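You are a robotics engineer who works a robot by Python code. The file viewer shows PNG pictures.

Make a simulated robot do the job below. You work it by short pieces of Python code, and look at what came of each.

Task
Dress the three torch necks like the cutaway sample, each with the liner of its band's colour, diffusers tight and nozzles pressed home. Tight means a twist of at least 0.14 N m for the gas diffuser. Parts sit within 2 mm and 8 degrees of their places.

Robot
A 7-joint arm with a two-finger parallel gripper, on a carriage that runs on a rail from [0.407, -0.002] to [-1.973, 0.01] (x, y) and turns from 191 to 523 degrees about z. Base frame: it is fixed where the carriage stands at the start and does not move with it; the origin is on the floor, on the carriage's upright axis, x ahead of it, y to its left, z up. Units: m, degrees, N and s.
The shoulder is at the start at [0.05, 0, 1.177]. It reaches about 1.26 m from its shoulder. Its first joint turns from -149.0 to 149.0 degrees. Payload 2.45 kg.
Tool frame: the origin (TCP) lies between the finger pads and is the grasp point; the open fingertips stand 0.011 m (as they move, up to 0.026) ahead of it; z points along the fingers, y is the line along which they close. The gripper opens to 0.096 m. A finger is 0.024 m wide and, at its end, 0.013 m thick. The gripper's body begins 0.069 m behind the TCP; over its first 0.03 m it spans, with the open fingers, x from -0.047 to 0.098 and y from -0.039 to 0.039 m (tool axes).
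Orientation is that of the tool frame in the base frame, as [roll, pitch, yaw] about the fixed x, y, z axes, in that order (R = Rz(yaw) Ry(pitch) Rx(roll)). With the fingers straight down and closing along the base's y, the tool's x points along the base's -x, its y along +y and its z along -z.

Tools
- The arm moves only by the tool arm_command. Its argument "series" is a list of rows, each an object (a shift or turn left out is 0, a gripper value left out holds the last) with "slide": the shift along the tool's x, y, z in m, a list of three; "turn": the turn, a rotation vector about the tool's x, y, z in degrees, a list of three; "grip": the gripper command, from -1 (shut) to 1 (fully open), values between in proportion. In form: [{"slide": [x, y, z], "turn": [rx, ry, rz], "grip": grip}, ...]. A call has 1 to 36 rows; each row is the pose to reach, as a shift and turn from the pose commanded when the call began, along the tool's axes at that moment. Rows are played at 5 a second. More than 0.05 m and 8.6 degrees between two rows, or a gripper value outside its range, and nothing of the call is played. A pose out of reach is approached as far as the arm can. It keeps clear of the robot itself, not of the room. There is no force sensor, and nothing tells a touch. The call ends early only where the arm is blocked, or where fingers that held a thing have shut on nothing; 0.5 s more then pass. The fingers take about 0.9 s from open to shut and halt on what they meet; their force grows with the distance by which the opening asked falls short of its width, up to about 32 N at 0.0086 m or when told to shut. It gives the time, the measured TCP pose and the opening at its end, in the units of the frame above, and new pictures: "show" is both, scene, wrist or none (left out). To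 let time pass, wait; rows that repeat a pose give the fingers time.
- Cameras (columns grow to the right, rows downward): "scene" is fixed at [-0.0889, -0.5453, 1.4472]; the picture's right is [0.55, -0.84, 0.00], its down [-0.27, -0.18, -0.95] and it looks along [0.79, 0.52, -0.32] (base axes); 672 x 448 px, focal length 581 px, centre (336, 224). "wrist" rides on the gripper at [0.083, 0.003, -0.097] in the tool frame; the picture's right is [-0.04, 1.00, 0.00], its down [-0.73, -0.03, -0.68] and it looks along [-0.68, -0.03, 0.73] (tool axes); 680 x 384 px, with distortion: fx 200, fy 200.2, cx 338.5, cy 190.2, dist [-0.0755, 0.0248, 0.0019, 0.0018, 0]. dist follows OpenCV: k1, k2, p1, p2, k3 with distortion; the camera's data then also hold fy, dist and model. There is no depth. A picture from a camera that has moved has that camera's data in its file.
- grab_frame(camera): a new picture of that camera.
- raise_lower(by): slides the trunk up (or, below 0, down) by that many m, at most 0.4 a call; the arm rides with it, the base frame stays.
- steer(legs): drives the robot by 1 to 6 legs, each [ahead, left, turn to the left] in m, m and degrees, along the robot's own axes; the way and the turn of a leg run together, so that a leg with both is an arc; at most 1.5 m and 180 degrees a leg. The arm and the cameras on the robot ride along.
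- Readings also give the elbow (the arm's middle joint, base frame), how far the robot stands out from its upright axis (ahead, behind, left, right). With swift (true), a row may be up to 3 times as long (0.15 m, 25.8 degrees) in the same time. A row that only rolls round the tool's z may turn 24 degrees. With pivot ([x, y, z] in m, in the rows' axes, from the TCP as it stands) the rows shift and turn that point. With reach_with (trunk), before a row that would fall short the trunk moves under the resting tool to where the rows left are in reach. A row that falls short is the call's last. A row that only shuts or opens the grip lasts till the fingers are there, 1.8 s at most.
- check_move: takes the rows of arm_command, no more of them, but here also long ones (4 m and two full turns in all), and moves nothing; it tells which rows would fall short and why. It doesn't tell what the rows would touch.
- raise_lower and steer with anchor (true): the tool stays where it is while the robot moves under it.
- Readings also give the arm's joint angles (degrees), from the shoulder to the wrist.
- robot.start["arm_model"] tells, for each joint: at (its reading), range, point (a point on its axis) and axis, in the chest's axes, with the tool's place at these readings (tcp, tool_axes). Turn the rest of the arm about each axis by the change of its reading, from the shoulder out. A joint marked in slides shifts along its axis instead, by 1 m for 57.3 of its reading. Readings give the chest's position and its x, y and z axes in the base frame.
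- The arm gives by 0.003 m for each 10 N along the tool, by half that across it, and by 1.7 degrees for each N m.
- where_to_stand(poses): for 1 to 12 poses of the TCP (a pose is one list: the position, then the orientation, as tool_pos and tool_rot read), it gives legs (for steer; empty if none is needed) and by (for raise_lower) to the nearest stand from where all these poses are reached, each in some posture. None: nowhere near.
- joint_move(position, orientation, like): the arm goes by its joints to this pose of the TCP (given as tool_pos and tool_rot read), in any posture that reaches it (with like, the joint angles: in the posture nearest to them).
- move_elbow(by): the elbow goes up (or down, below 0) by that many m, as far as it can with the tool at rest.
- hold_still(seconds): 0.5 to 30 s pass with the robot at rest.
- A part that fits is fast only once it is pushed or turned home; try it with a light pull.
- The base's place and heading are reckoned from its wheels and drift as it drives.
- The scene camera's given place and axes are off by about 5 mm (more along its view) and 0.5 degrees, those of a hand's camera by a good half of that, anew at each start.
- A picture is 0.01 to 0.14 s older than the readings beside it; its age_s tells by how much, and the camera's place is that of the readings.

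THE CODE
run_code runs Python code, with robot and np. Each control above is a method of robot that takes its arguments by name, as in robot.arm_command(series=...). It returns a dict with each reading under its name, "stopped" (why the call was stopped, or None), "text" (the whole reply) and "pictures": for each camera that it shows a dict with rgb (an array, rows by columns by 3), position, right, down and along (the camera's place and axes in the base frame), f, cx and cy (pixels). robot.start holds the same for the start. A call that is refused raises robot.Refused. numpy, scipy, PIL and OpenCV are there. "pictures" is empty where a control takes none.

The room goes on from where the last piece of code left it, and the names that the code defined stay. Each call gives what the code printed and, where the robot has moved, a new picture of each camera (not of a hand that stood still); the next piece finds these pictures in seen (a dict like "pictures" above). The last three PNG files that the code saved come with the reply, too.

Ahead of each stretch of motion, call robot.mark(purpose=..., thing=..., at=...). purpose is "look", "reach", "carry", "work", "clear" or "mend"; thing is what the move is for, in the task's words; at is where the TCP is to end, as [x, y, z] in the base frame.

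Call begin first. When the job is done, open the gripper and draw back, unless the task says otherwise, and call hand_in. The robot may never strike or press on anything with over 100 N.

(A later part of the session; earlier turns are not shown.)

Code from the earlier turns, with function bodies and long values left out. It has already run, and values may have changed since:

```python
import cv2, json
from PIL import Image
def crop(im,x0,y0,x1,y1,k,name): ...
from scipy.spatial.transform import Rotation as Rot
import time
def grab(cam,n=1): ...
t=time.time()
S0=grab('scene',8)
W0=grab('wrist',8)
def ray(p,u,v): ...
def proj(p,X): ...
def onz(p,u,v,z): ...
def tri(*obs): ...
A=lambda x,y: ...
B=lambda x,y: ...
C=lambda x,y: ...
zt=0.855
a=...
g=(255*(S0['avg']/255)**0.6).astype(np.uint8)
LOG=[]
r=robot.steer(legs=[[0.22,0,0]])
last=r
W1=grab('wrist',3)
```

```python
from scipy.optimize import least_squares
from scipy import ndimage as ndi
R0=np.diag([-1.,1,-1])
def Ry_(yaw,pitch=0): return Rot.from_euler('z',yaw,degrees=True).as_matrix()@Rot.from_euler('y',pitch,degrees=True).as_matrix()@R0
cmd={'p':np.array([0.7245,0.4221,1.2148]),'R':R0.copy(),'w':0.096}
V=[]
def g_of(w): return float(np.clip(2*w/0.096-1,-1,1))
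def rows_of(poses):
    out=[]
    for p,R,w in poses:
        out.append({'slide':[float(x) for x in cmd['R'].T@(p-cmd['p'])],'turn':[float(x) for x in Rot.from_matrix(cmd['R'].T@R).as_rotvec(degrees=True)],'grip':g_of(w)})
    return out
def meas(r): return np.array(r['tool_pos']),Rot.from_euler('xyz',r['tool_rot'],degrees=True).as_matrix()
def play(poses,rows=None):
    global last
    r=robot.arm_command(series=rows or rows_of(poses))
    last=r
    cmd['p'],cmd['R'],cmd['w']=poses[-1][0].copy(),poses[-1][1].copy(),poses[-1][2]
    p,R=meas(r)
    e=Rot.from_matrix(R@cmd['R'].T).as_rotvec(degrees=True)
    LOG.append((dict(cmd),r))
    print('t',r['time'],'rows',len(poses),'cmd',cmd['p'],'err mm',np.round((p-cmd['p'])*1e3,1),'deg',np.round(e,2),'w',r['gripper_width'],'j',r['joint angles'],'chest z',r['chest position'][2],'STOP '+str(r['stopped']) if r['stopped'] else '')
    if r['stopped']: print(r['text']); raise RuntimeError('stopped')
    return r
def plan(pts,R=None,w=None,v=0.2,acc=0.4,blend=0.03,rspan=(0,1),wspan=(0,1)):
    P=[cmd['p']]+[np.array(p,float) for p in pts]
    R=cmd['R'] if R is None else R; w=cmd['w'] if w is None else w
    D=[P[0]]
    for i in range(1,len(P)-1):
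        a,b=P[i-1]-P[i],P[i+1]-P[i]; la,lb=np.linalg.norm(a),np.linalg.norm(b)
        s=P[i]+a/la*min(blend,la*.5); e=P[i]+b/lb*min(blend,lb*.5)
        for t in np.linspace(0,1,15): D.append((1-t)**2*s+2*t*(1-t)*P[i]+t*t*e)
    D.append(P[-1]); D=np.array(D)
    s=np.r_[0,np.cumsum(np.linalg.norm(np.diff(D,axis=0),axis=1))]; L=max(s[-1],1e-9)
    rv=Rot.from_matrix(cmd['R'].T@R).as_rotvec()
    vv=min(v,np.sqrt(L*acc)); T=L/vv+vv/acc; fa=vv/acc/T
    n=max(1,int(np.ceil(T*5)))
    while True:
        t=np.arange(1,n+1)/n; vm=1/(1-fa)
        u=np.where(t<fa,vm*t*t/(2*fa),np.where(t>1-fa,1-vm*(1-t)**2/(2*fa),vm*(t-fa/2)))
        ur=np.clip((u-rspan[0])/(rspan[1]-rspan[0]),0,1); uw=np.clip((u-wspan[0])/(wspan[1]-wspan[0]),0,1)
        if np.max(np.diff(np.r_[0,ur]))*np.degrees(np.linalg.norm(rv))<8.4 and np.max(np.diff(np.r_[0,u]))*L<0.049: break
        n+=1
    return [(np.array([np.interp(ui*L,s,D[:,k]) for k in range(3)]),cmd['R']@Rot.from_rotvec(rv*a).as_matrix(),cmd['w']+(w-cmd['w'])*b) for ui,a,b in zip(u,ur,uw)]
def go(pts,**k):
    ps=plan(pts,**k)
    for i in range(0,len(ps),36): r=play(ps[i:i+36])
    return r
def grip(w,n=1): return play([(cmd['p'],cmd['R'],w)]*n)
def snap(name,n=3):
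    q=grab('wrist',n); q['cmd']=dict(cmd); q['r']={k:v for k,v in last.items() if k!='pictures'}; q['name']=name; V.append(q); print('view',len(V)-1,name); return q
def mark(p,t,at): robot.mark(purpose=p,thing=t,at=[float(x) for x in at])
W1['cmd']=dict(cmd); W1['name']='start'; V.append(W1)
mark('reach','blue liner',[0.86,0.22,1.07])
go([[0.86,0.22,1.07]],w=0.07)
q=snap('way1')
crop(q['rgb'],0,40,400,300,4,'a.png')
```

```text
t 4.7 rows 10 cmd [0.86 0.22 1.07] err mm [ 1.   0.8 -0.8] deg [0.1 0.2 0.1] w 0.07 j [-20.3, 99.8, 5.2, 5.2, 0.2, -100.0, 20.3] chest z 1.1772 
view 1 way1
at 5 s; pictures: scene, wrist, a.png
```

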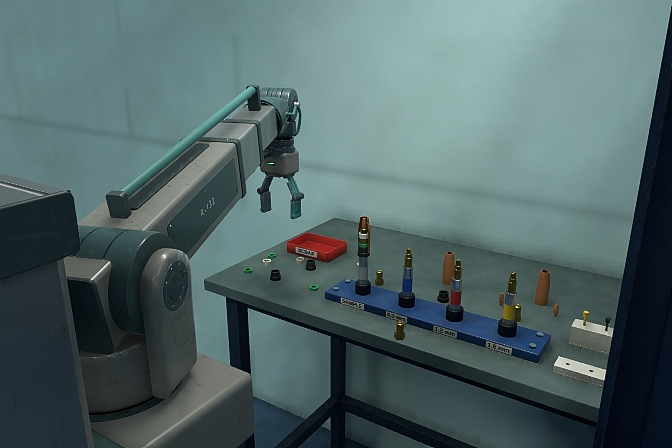

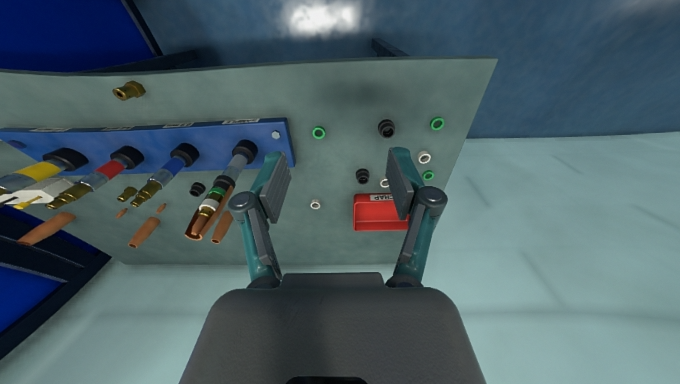

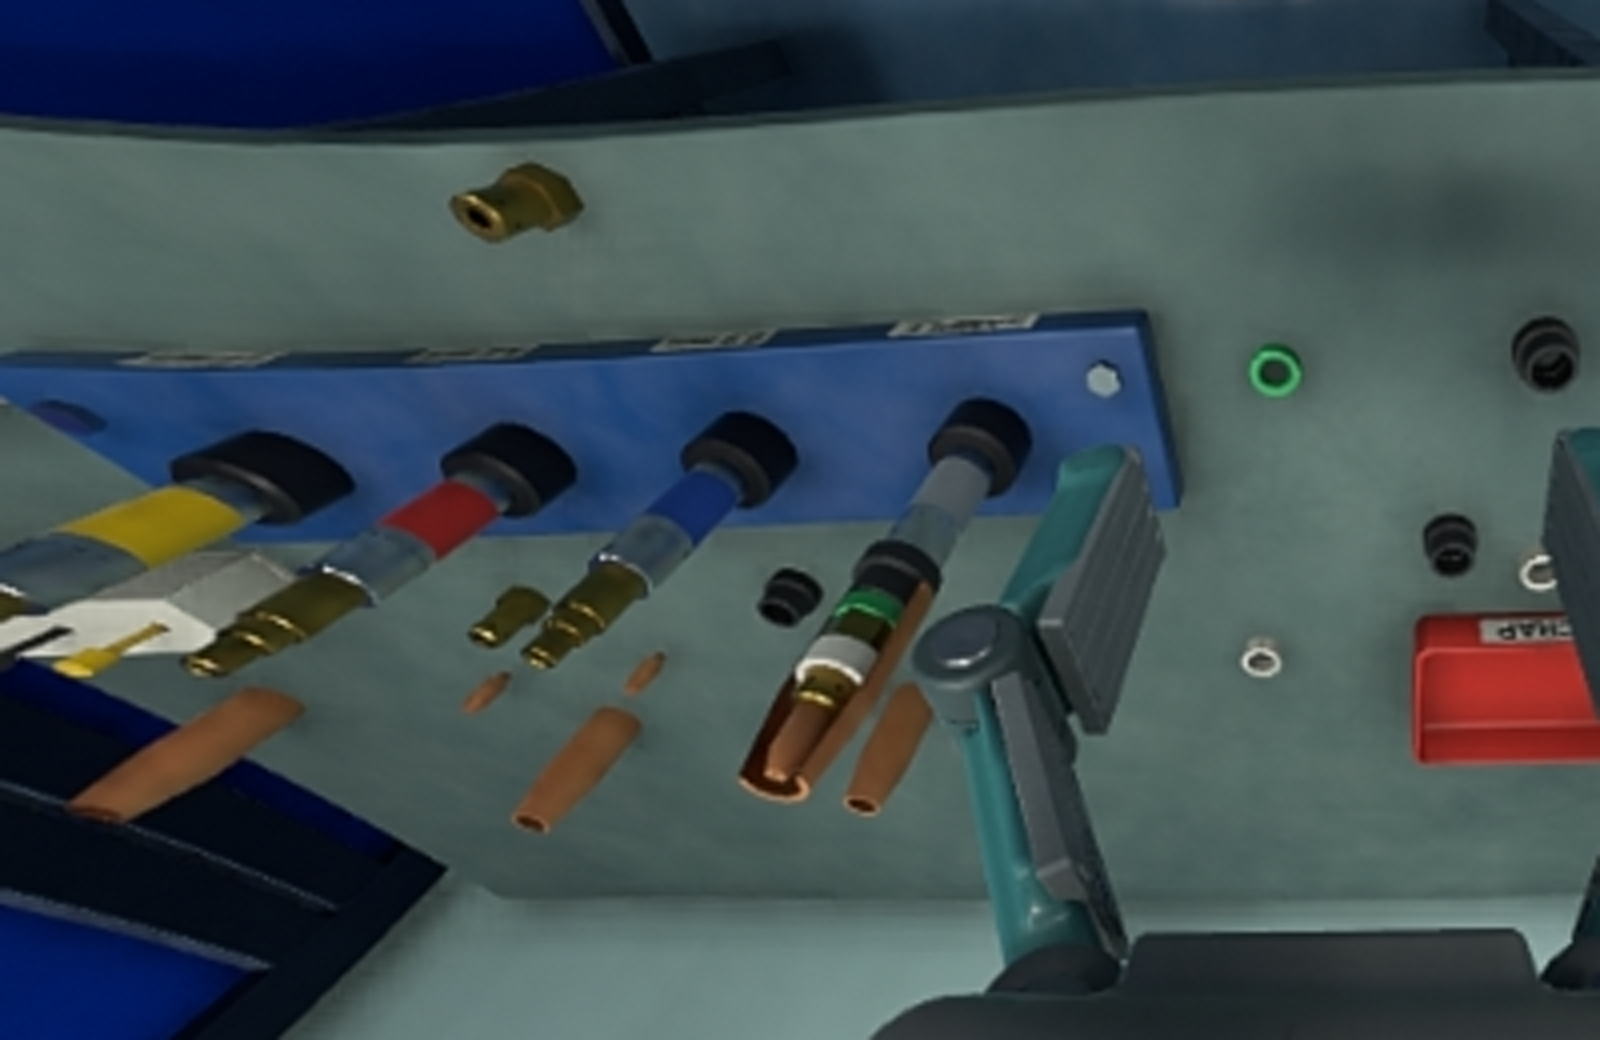

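```python
def cp(x0,y0,k): return lambda x,y:(x0+(x+.5)/k-.5,y0+(y+.5)/k-.5)
a=cp(20,100,4); b=cp(0,40,4)
for n,u,v in [('samp top',a(626,462),b(774,785)),('btop',a(506,402),b(539,659)),('rtop',a(334,407),b(201,668)),('g1',a(940,227),b(1275,372)),('bolt',a(832,237),b(1103,380))]:
    print(n,tri((V[0],*u),(V[1],*v)))
mark('reach','blue liner',[0.895,0.055,1.04])
go([[0.895,0.055,1.04]],w=0.06)
q=snap('sample')
def side(q,c,half=0.025,z0=0.95,z1=1.06,k=10,gam=0.7,grid=True):
    # picture laid on the upright plane through the axis c that faces the camera; k px per mm
    d=np.array([c[0],c[1],0])-np.r_[q['position'][:2],0]; d/=np.linalg.norm(d); e=np.array([d[1],-d[0],0])
    s=np.arange(-half*1e3*k,half*1e3*k)/k/1e3; z=z1-np.arange(int(round((z1-z0)*1e3*k)))/k/1e3
    X=np.array([c[0],c[1],0])+s[None,:,None]*e+z[:,None,None]*np.array([0,0,1.])
    uv=proj(q,X.reshape(-1,3)).reshape(len(z),len(s),2).astype(np.float32)
    im=cv2.remap(q['avg'],uv[...,0],uv[...,1],cv2.INTER_CUBIC)
    im=np.ascontiguousarray((255*(np.clip(im,0,255)/255)**gam).astype(np.uint8))
    if grid:
        for zz in range(int(np.ceil(z0*200)),int(z1*200)+1):
            y=int(round((z1-zz/200)*1e3*k)); cv2.line(im,(0,y),(12,y),(255,255,0),1); cv2.putText(im,str(zz*5),(14,y+4),0,0.4,(255,255,0),1)
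        for ss in range(-int(half*200),int(half*200)+1):
            x=int(round((half+ss/200)*1e3*k)); cv2.line(im,(x,0),(x,20 if ss==0 else 8),(255,255,0),1)
    return im
def save(ims,name):
    h=max(i.shape[0] for i in ims)
    Image.fromarray(np.hstack([np.pad(i,((0,h-i.shape[0]),(0,4),(0,0))) for i in ims])).save(name)
save([side(q,(0.949,0.063),z0=0.94,z1=1.07,k=8),side(q,(0.949,-0.047),z0=0.94,z1=1.07,k=8),side(V[1],(0.949,0.063),z0=0.94,z1=1.07,k=8)],'a.png')
crop(q['rgb'],0,40,400,300,4,'b.png')
```

```text
samp top (array([0.9377, 0.0714, 1.0539]), [0.0013, 0.0013])
btop (array([0.9145, 0.003 , 1.03  ]), [0.0009, 0.0009])
rtop (array([ 0.9435, -0.1525,  0.9995]), [0.001, 0.001])
g1 (array([0.9324, 0.1828, 0.8518]), [0.0012, 0.0012])
bolt (array([0.9249, 0.1145, 0.8685]), [0.0007, 0.0007])
t 6.7 rows 7 cmd [0.895 0.055 1.04 ] err mm [0.  0.4 0.1] deg [0.  0.  0.3] w 0.0604 j [-5.1, 97.2, 5.0, 5.0, 0.0, -97.3, 4.9] chest z 1.1772 
view 2 sample
at 7 s; pictures: scene, wrist, a.png, b.png
```

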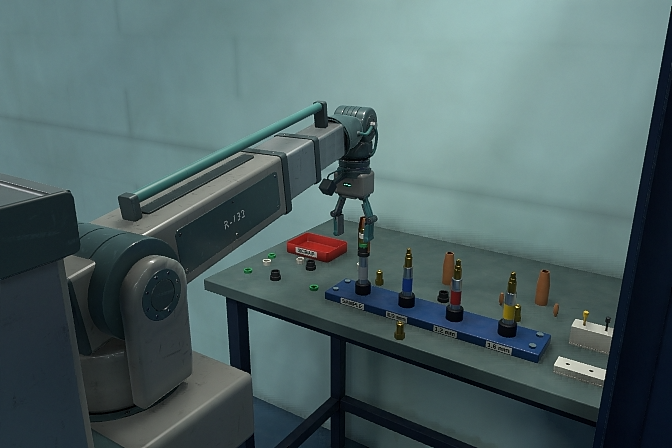

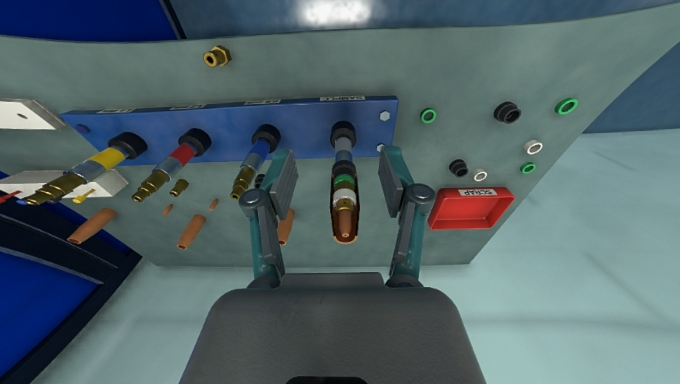

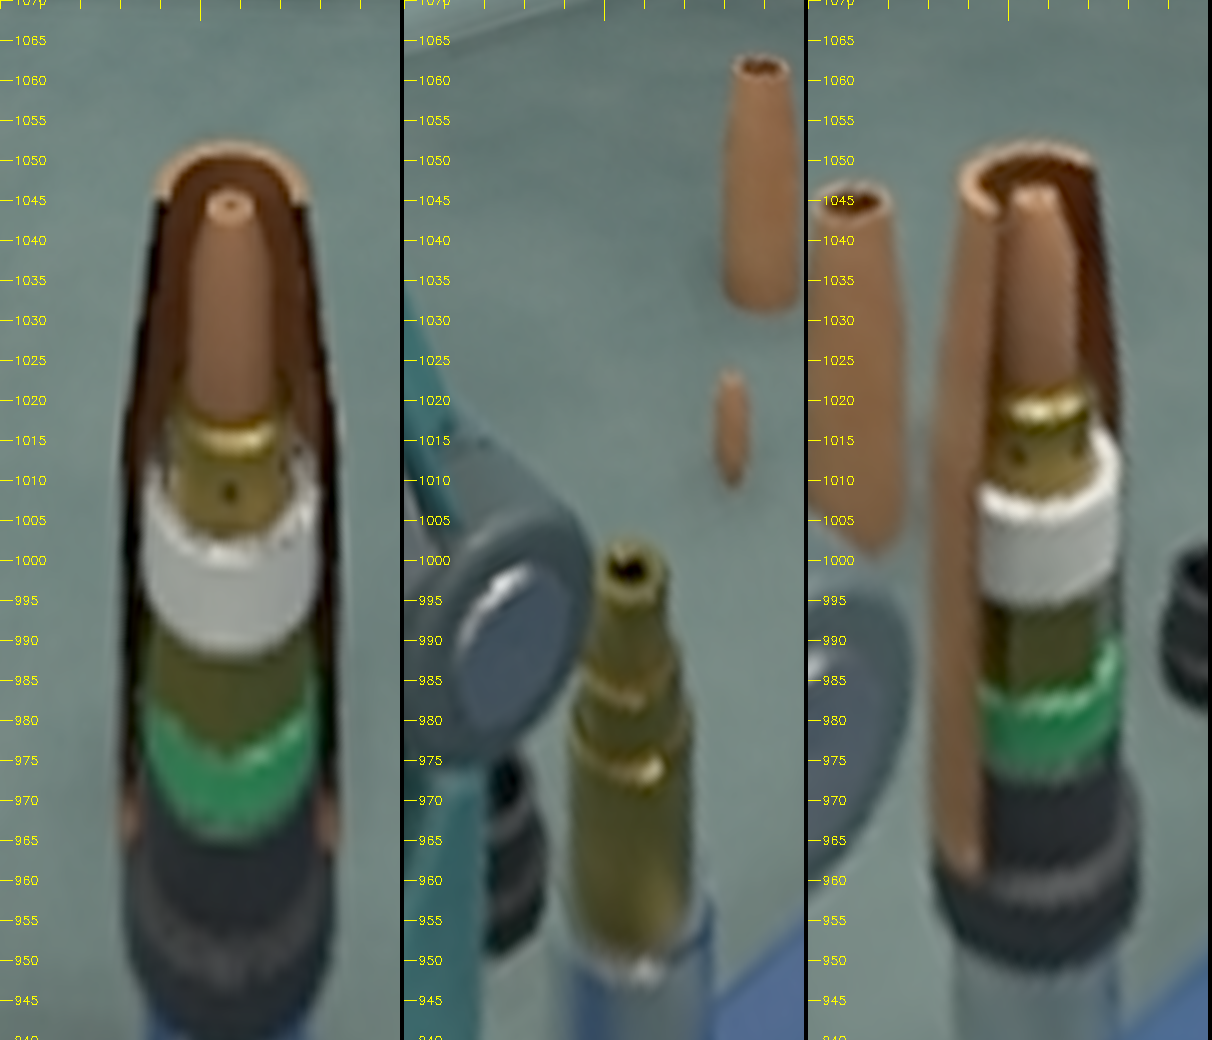

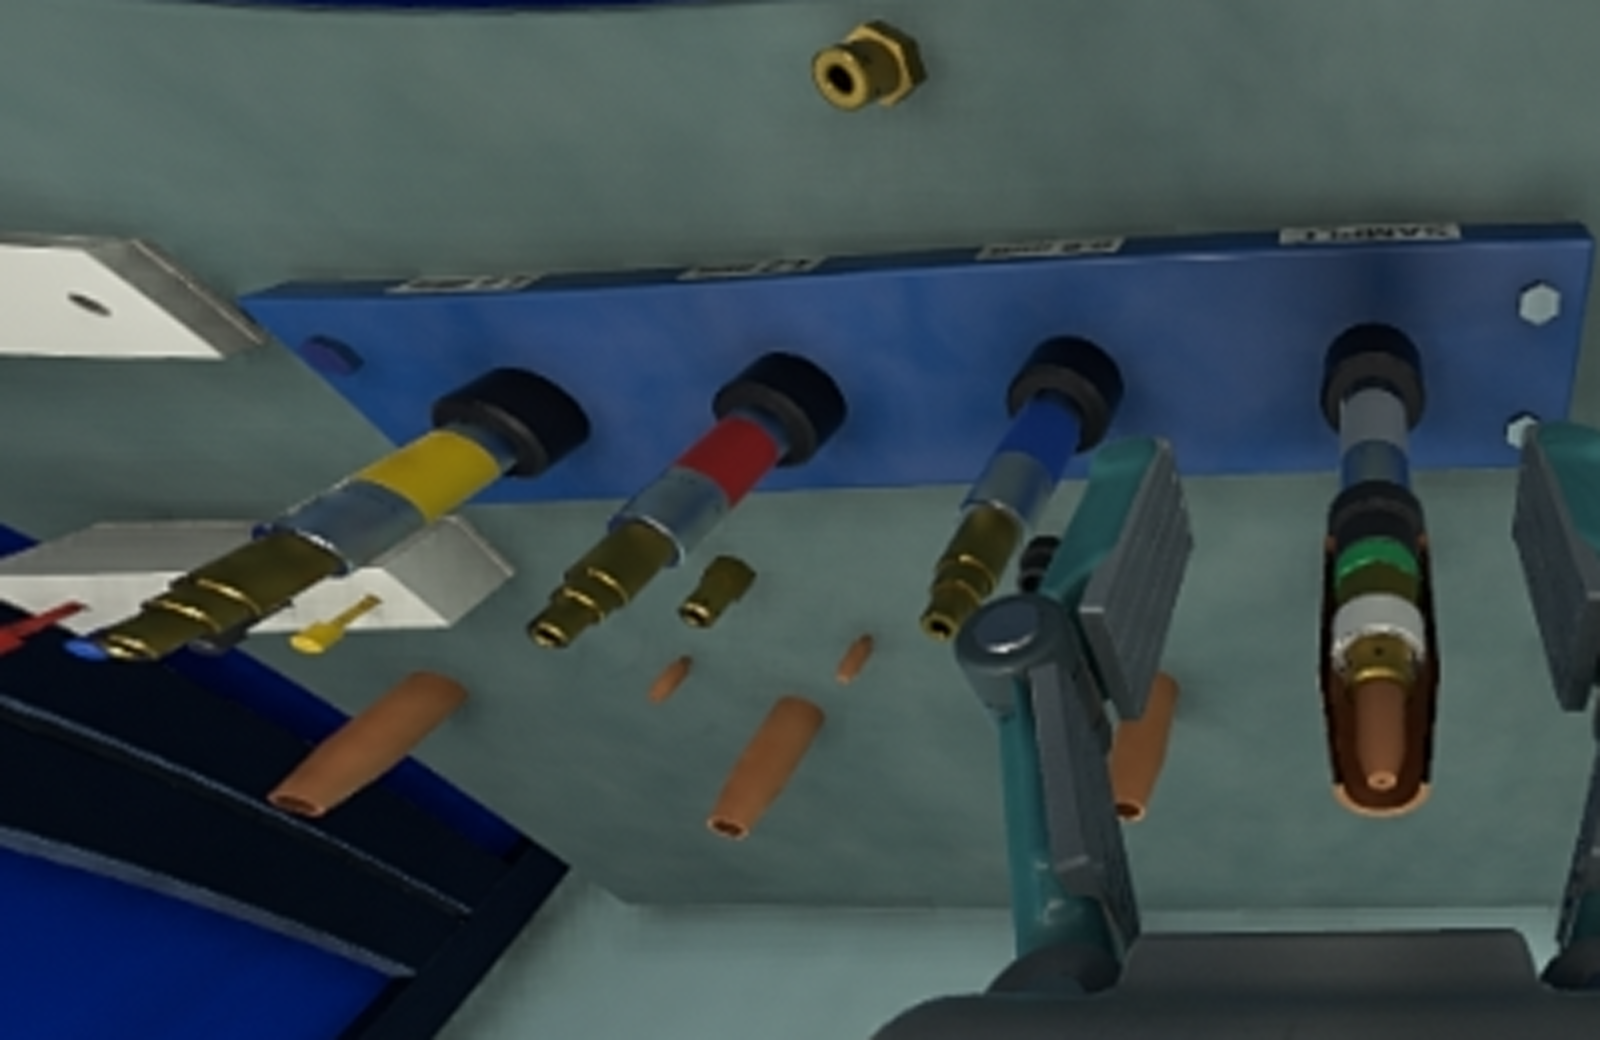

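```python
mark('reach','blue liner',[1.025,-0.474,0.99])
go([[0.90,-0.05,1.045],[0.92,-0.15,1.05]],R=Ry_(-20),w=0.05)
q3=snap('way3')
go([[0.97,-0.32,1.055],[1.0,-0.40,1.03]],R=Ry_(-60),w=0.04)
q4=snap('way4')
crop(q3['rgb'],80,30,600,290,3,'a.png')
crop(q4['rgb'],80,0,600,290,3,'b.png')
```

```text
t 8.7 rows 8 cmd [ 0.92 -0.15  1.05] err mm [-0.2  0.7  0.1] deg [ 0.25 -0.2   0.3 ] w 0.051 j [13.0, 97.6, 6.2, 6.2, 0.3, -97.5, 6.7] chest z 1.1772 
view 3 way3
t 11.3 rows 10 cmd [ 1.   -0.4   1.03] err mm [ 1.5 -0.1 -0.8] deg [ 0.19 -0.12  0.1 ] w 0.0421 j [28.7, 94.7, 10.8, 10.8, 0.1, -94.7, 31.3] chest z 1.1772 
view 4 way4
at 11 s; pictures: scene, wrist, a.png, b.png
```

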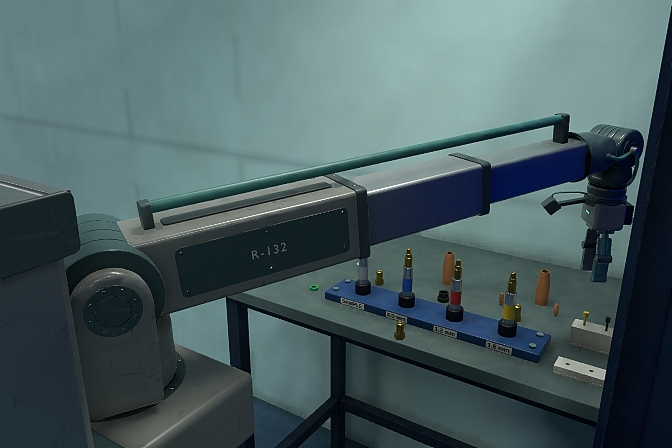

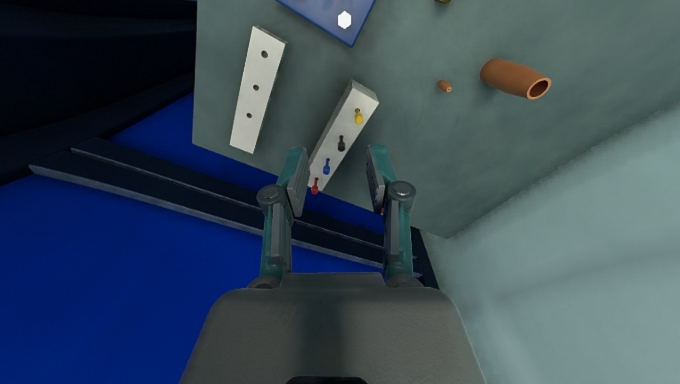

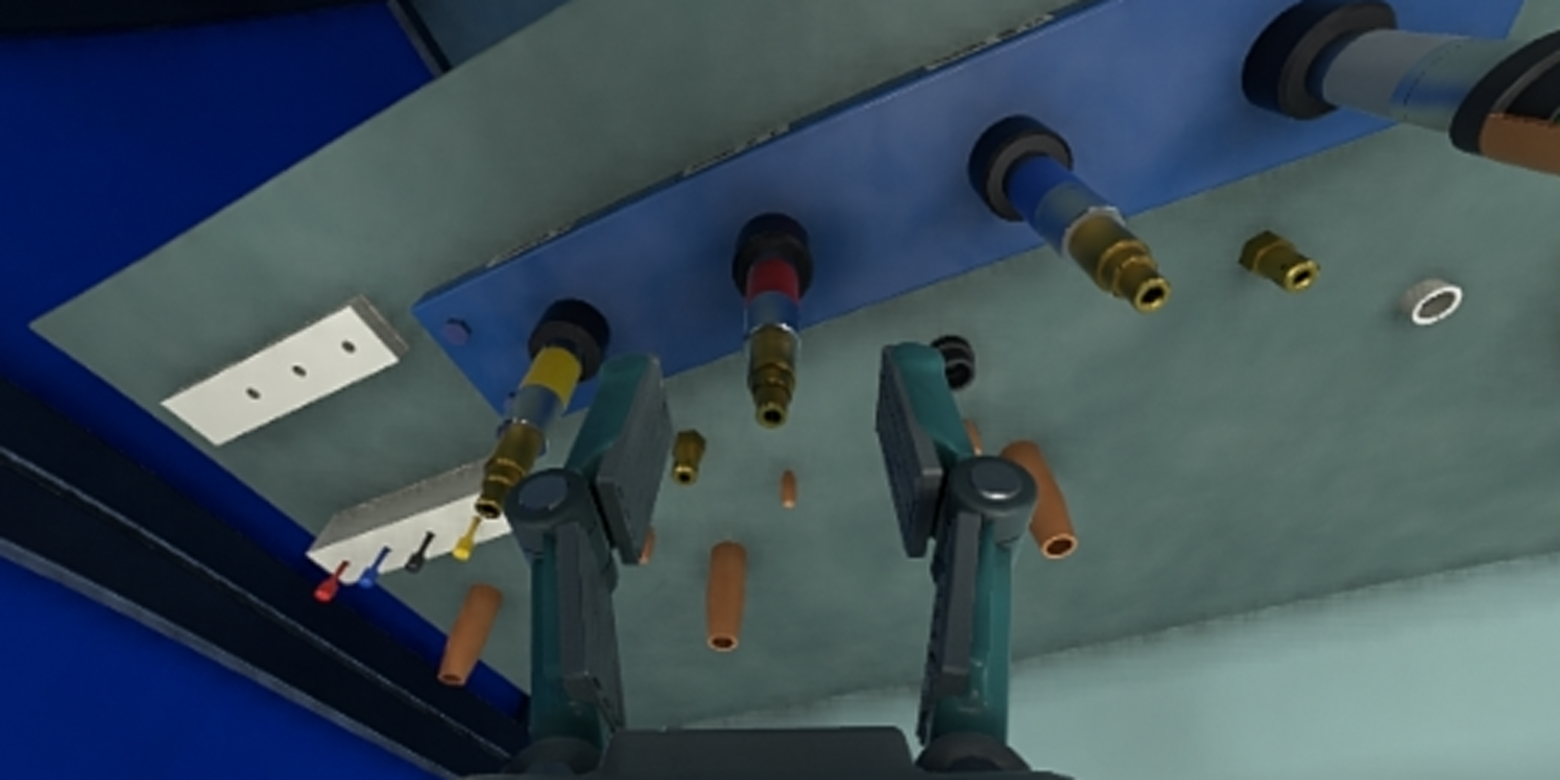

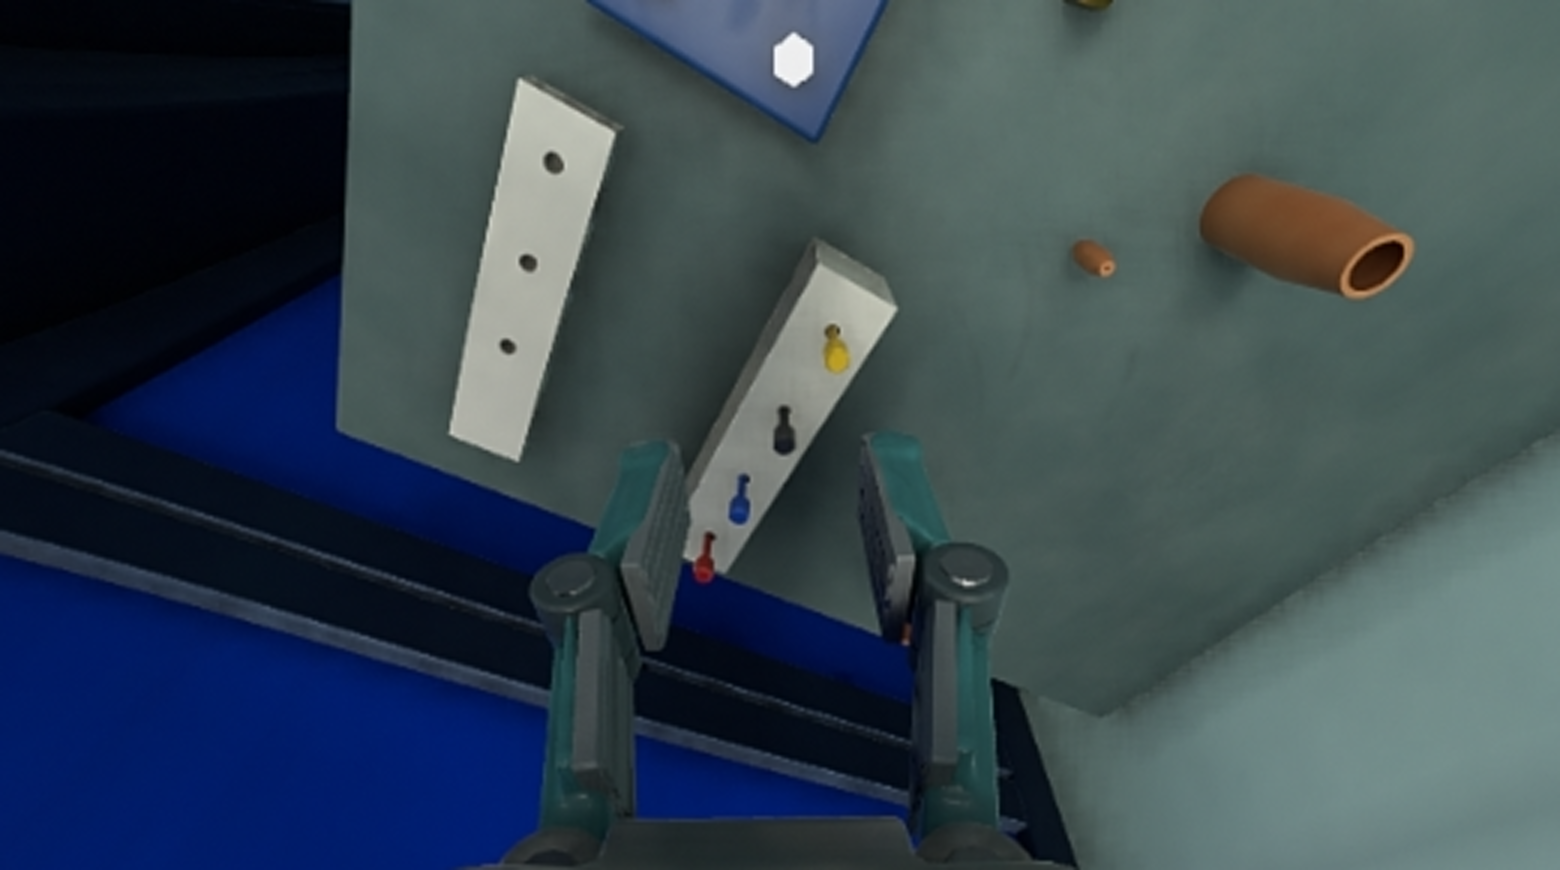

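```python
def camR(q):
    M=np.stack([q['right'],q['down'],q['along']],1); U,_,Vt=np.linalg.svd(M); return U@Vt
ts=[];Rs=[]
for q in V:
    q.setdefault('raw',(np.array(q['position']),camR(q)))
    t=q['cmd']['R'].T@(q['raw'][0]-q['cmd']['p']); Rr=q['cmd']['R'].T@q['raw'][1]; ts.append(t);Rs.append(Rr)
Rn=Rot.from_matrix(Rs).mean().as_matrix(); tn=np.array([0.083,0.003,-0.097])
print(Rn.T)
for q,t,Rr in zip(V,ts,Rs):
    p,R=meas(q['r']); Rc=q['cmd']['R']
    print(q['name'],'cam',np.round(Rc@(t-tn)*1e3,1),np.round(Rc@Rot.from_matrix(Rr@Rn.T).as_rotvec(degrees=True),2),'tool',np.round((p-q['cmd']['p'])*1e3,1),np.round(Rot.from_matrix(R@Rc.T).as_rotvec(degrees=True),2),q['r']['chest position'],q['r']['robot x, y, heading'])
def zoom(q,x0,y0,x1,y1,k,gam=0.7,pts=None,tick=10):
    im=cv2.resize(q['avg'][y0:y1,x0:x1],None,fx=k,fy=k,interpolation=cv2.INTER_CUBIC)
    im=np.ascontiguousarray((255*(np.clip(im,0,255)/255)**gam).astype(np.uint8))
    if tick:
        for x in range(-(-x0//tick)*tick,x1,tick):
            X=int((x-x0+.5)*k); cv2.line(im,(X,0),(X,8),(255,255,0),1); cv2.putText(im,str(x),(X-12,20),0,0.4,(255,255,0),1)
        for y in range(-(-y0//tick)*tick,y1,tick):
            Y=int((y-y0+.5)*k); cv2.line(im,(0,Y),(8,Y),(255,255,0),1); cv2.putText(im,str(y),(10,Y+4),0,0.4,(255,255,0),1)
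    for P,col in (pts or []):
        for u,v in P:
            if x0<=u<x1 and y0<=v<y1: cv2.circle(im,(int(((u-x0+.5)*k-.5)*16),int(((v-y0+.5)*k-.5)*16)),16,col,-1,cv2.LINE_AA,4)
    return im
save([zoom(V[4],250,135,425,230,9,0.55)],'a.png')
save([zoom(W0,215,145,285,245,10,0.55),zoom(W0,395,145,465,245,10,0.55)],'b.png')
c1=cp(0,40,4);c2=cp(0,40,4);c3=cp(80,30,3);c4=cp(80,0,3)
for n,o in {'btop':[(2,c2(939,627)),(3,c3(1151,293))],'rtop':[(2,c2(548,634)),(3,c3(772,413))],'ytop':[(2,c2(131,648)),(3,c3(488,511))],'h1':[(2,c2(89,304)),(3,c3(348,347)),(4,c4(553,162))],'h3':[(3,c3(253,393)),(4,c4(507,346))],
 'A1':[(3,c3(350,305)),(4,c4(520,78))],'A2':[(3,c3(400,359)),(4,c4(616,128))],'A3':[(3,c3(217,446)),(4,c4(520,462))],'A4':[(3,c3(162,403)),(4,c4(449,434))],
 'B1':[(2,c2(381,568)),(4,c4(820,261))],'B2':[(2,c2(448,626)),(4,c4(897,307))],'plate':[(2,c2(243,299)),(3,c3(413,307))],'plate2':[(1,c1(1143,323)),(2,c2(1593,238))],
 'ly':[(2,c2(309,645)),(3,c3(462,555)),(4,c4(837,361))],'lk':[(3,c3(414,568)),(4,c4(784,444))],'lb':[(3,c3(367,582)),(4,c4(739,515))],'lr':[(3,c3(323,596)),(4,c4(703,575))],
 'n2':[(2,c2(728,827)),(3,c3(723,642)),(4,c4(1376,265))],'n1':[(1,c1(862,803)),(3,c3(1059,545))],'n3':[(2,c2(297,803)),(3,c3(452,680))],'t2':[(2,c2(657,698)),(4,c4(1106,268))],'t1':[(2,c2(844,679)),(3,c3(789,504))],
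 'tc':[(3,c3(30,326)),(4,c4(336,430))],'d1':[(3,c3(1301,275)),(0,(230,186))],'d2':[(1,c1(479,215)),(2,c2(840,78))],'d3':[(2,c2(697,615)),(3,c3(685,475))],'w3':[(1,c1(1261,661)),(3,c3(1437,303))]}.items():
    print(n,tri(*[(V[i],*uv) for i,uv in o]))
```

```text
[[-0.0373  0.9993 -0.0017]
 [-0.7345 -0.0286 -0.678 ]
 [-0.6776 -0.024   0.735 ]]
start cam [ 0.2  0.3 -0.2] [-0.1  -0.11 -0.17] tool [-1.3  0.2  0.1] [ 0.  -0.1  0.1] [0.2169, -0.0006, 1.1768] [0.2167, -0.0001, 0.1]
way1 cam [ 2.5 -0.5 -0.2] [0.04 0.22 0.  ] tool [ 1.   0.8 -0.8] [0.1 0.2 0.1] [0.2179, -0.0006, 1.1772] [0.2171, -0.0001, 0.1]
sample cam [2.5 1.1 0.4] [-0.19 -0.02  0.05] tool [0.  0.4 0.1] [0.  0.  0.3] [0.2179, -0.0007, 1.1772] [0.2171, -0.0001, 0.1]
way3 cam [ 1.5 -0.3 -0.3] [ 0.15 -0.22  0.17] tool [-0.2  0.7  0.1] [ 0.25 -0.2   0.3 ] [0.2179, -0.0007, 1.1772] [0.2171, -0.0001, 0.1]
way4 cam [ 3.8  0.9 -0.6] [ 0.07 -0.   -0.06] tool [ 1.5 -0.1 -0.8] [ 0.19 -0.12  0.1 ] [0.2179, -0.0006, 1.1772] [0.2171, -0.0001, 0.1]
btop (array([ 0.9474, -0.0504,  0.9975]), [0.0005, 0.0005])
rtop (array([ 0.9478, -0.1611,  0.9958]), [0.0005, 0.0005])
ytop (array([ 0.9505, -0.2764,  0.9932]), [0.0005, 0.0005])
h1 (array([ 0.9061, -0.394 ,  0.8638]), [0.0009, 0.0013, 0.0005])
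h3 (array([ 0.9055, -0.474 ,  0.8636]), [0.0005, 0.0005])
A1 (array([ 0.8884, -0.3742,  0.8633]), [0.0008, 0.0008])
A2 (array([ 0.9236, -0.3729,  0.8646]), [0.0008, 0.0008])
A3 (array([ 0.9241, -0.5335,  0.8637]), [0.0008, 0.0008])
A4 (array([ 0.8881, -0.5332,  0.8635]), [0.0005, 0.0005])
B1 (array([ 1.0089, -0.3737,  0.8871]), [0.0002, 0.0002])
B2 (array([ 1.0439, -0.3741,  0.8876]), [0.0002, 0.0002])
plate (array([ 0.9031, -0.3442,  0.8635]), [0.0009, 0.0009])
plate2 (array([0.9049, 0.1345, 0.863 ]), [0.0002, 0.0002])
ly (array([ 1.0272, -0.3953,  0.9152]), [0.001, 0.0012, 0.0004])
lk (array([ 1.0259, -0.4344,  0.9157]), [0.0002, 0.0002])
lb (array([ 1.0253, -0.4752,  0.9154]), [0.0003, 0.0003])
lr (array([ 1.0251, -0.5158,  0.9157]), [0.0006, 0.0006])
n2 (array([ 1.1576, -0.2815,  0.9257]), [0.0011, 0.0013, 0.0013])
n1 (array([ 1.1411, -0.0645,  0.9248]), [0.0007, 0.0007])
n3 (array([ 1.1372, -0.5058,  0.9193]), [0.0008, 0.0008])
t2 (array([ 1.1118, -0.3237,  0.8756]), [0.0005, 0.0005])
t1 (array([ 1.1002, -0.212 ,  0.8746]), [0.0, 0.0])
tc (array([ 0.8271, -0.5712,  0.8471]), [0.0001, 0.0001])
d1 (array([1.0375, 0.075 , 0.8678]), [0.0123, 0.0123])
d2 (array([ 0.8452, -0.0894,  0.8785]), [0.0001, 0.0001])
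d3 (array([ 1.0505, -0.2603,  0.8776]), [0.0001, 0.0001])
w3 (array([1.1025, 0.1584, 0.8604]), [0.0004, 0.0004])
at 11 s; pictures: a.png, b.png
```

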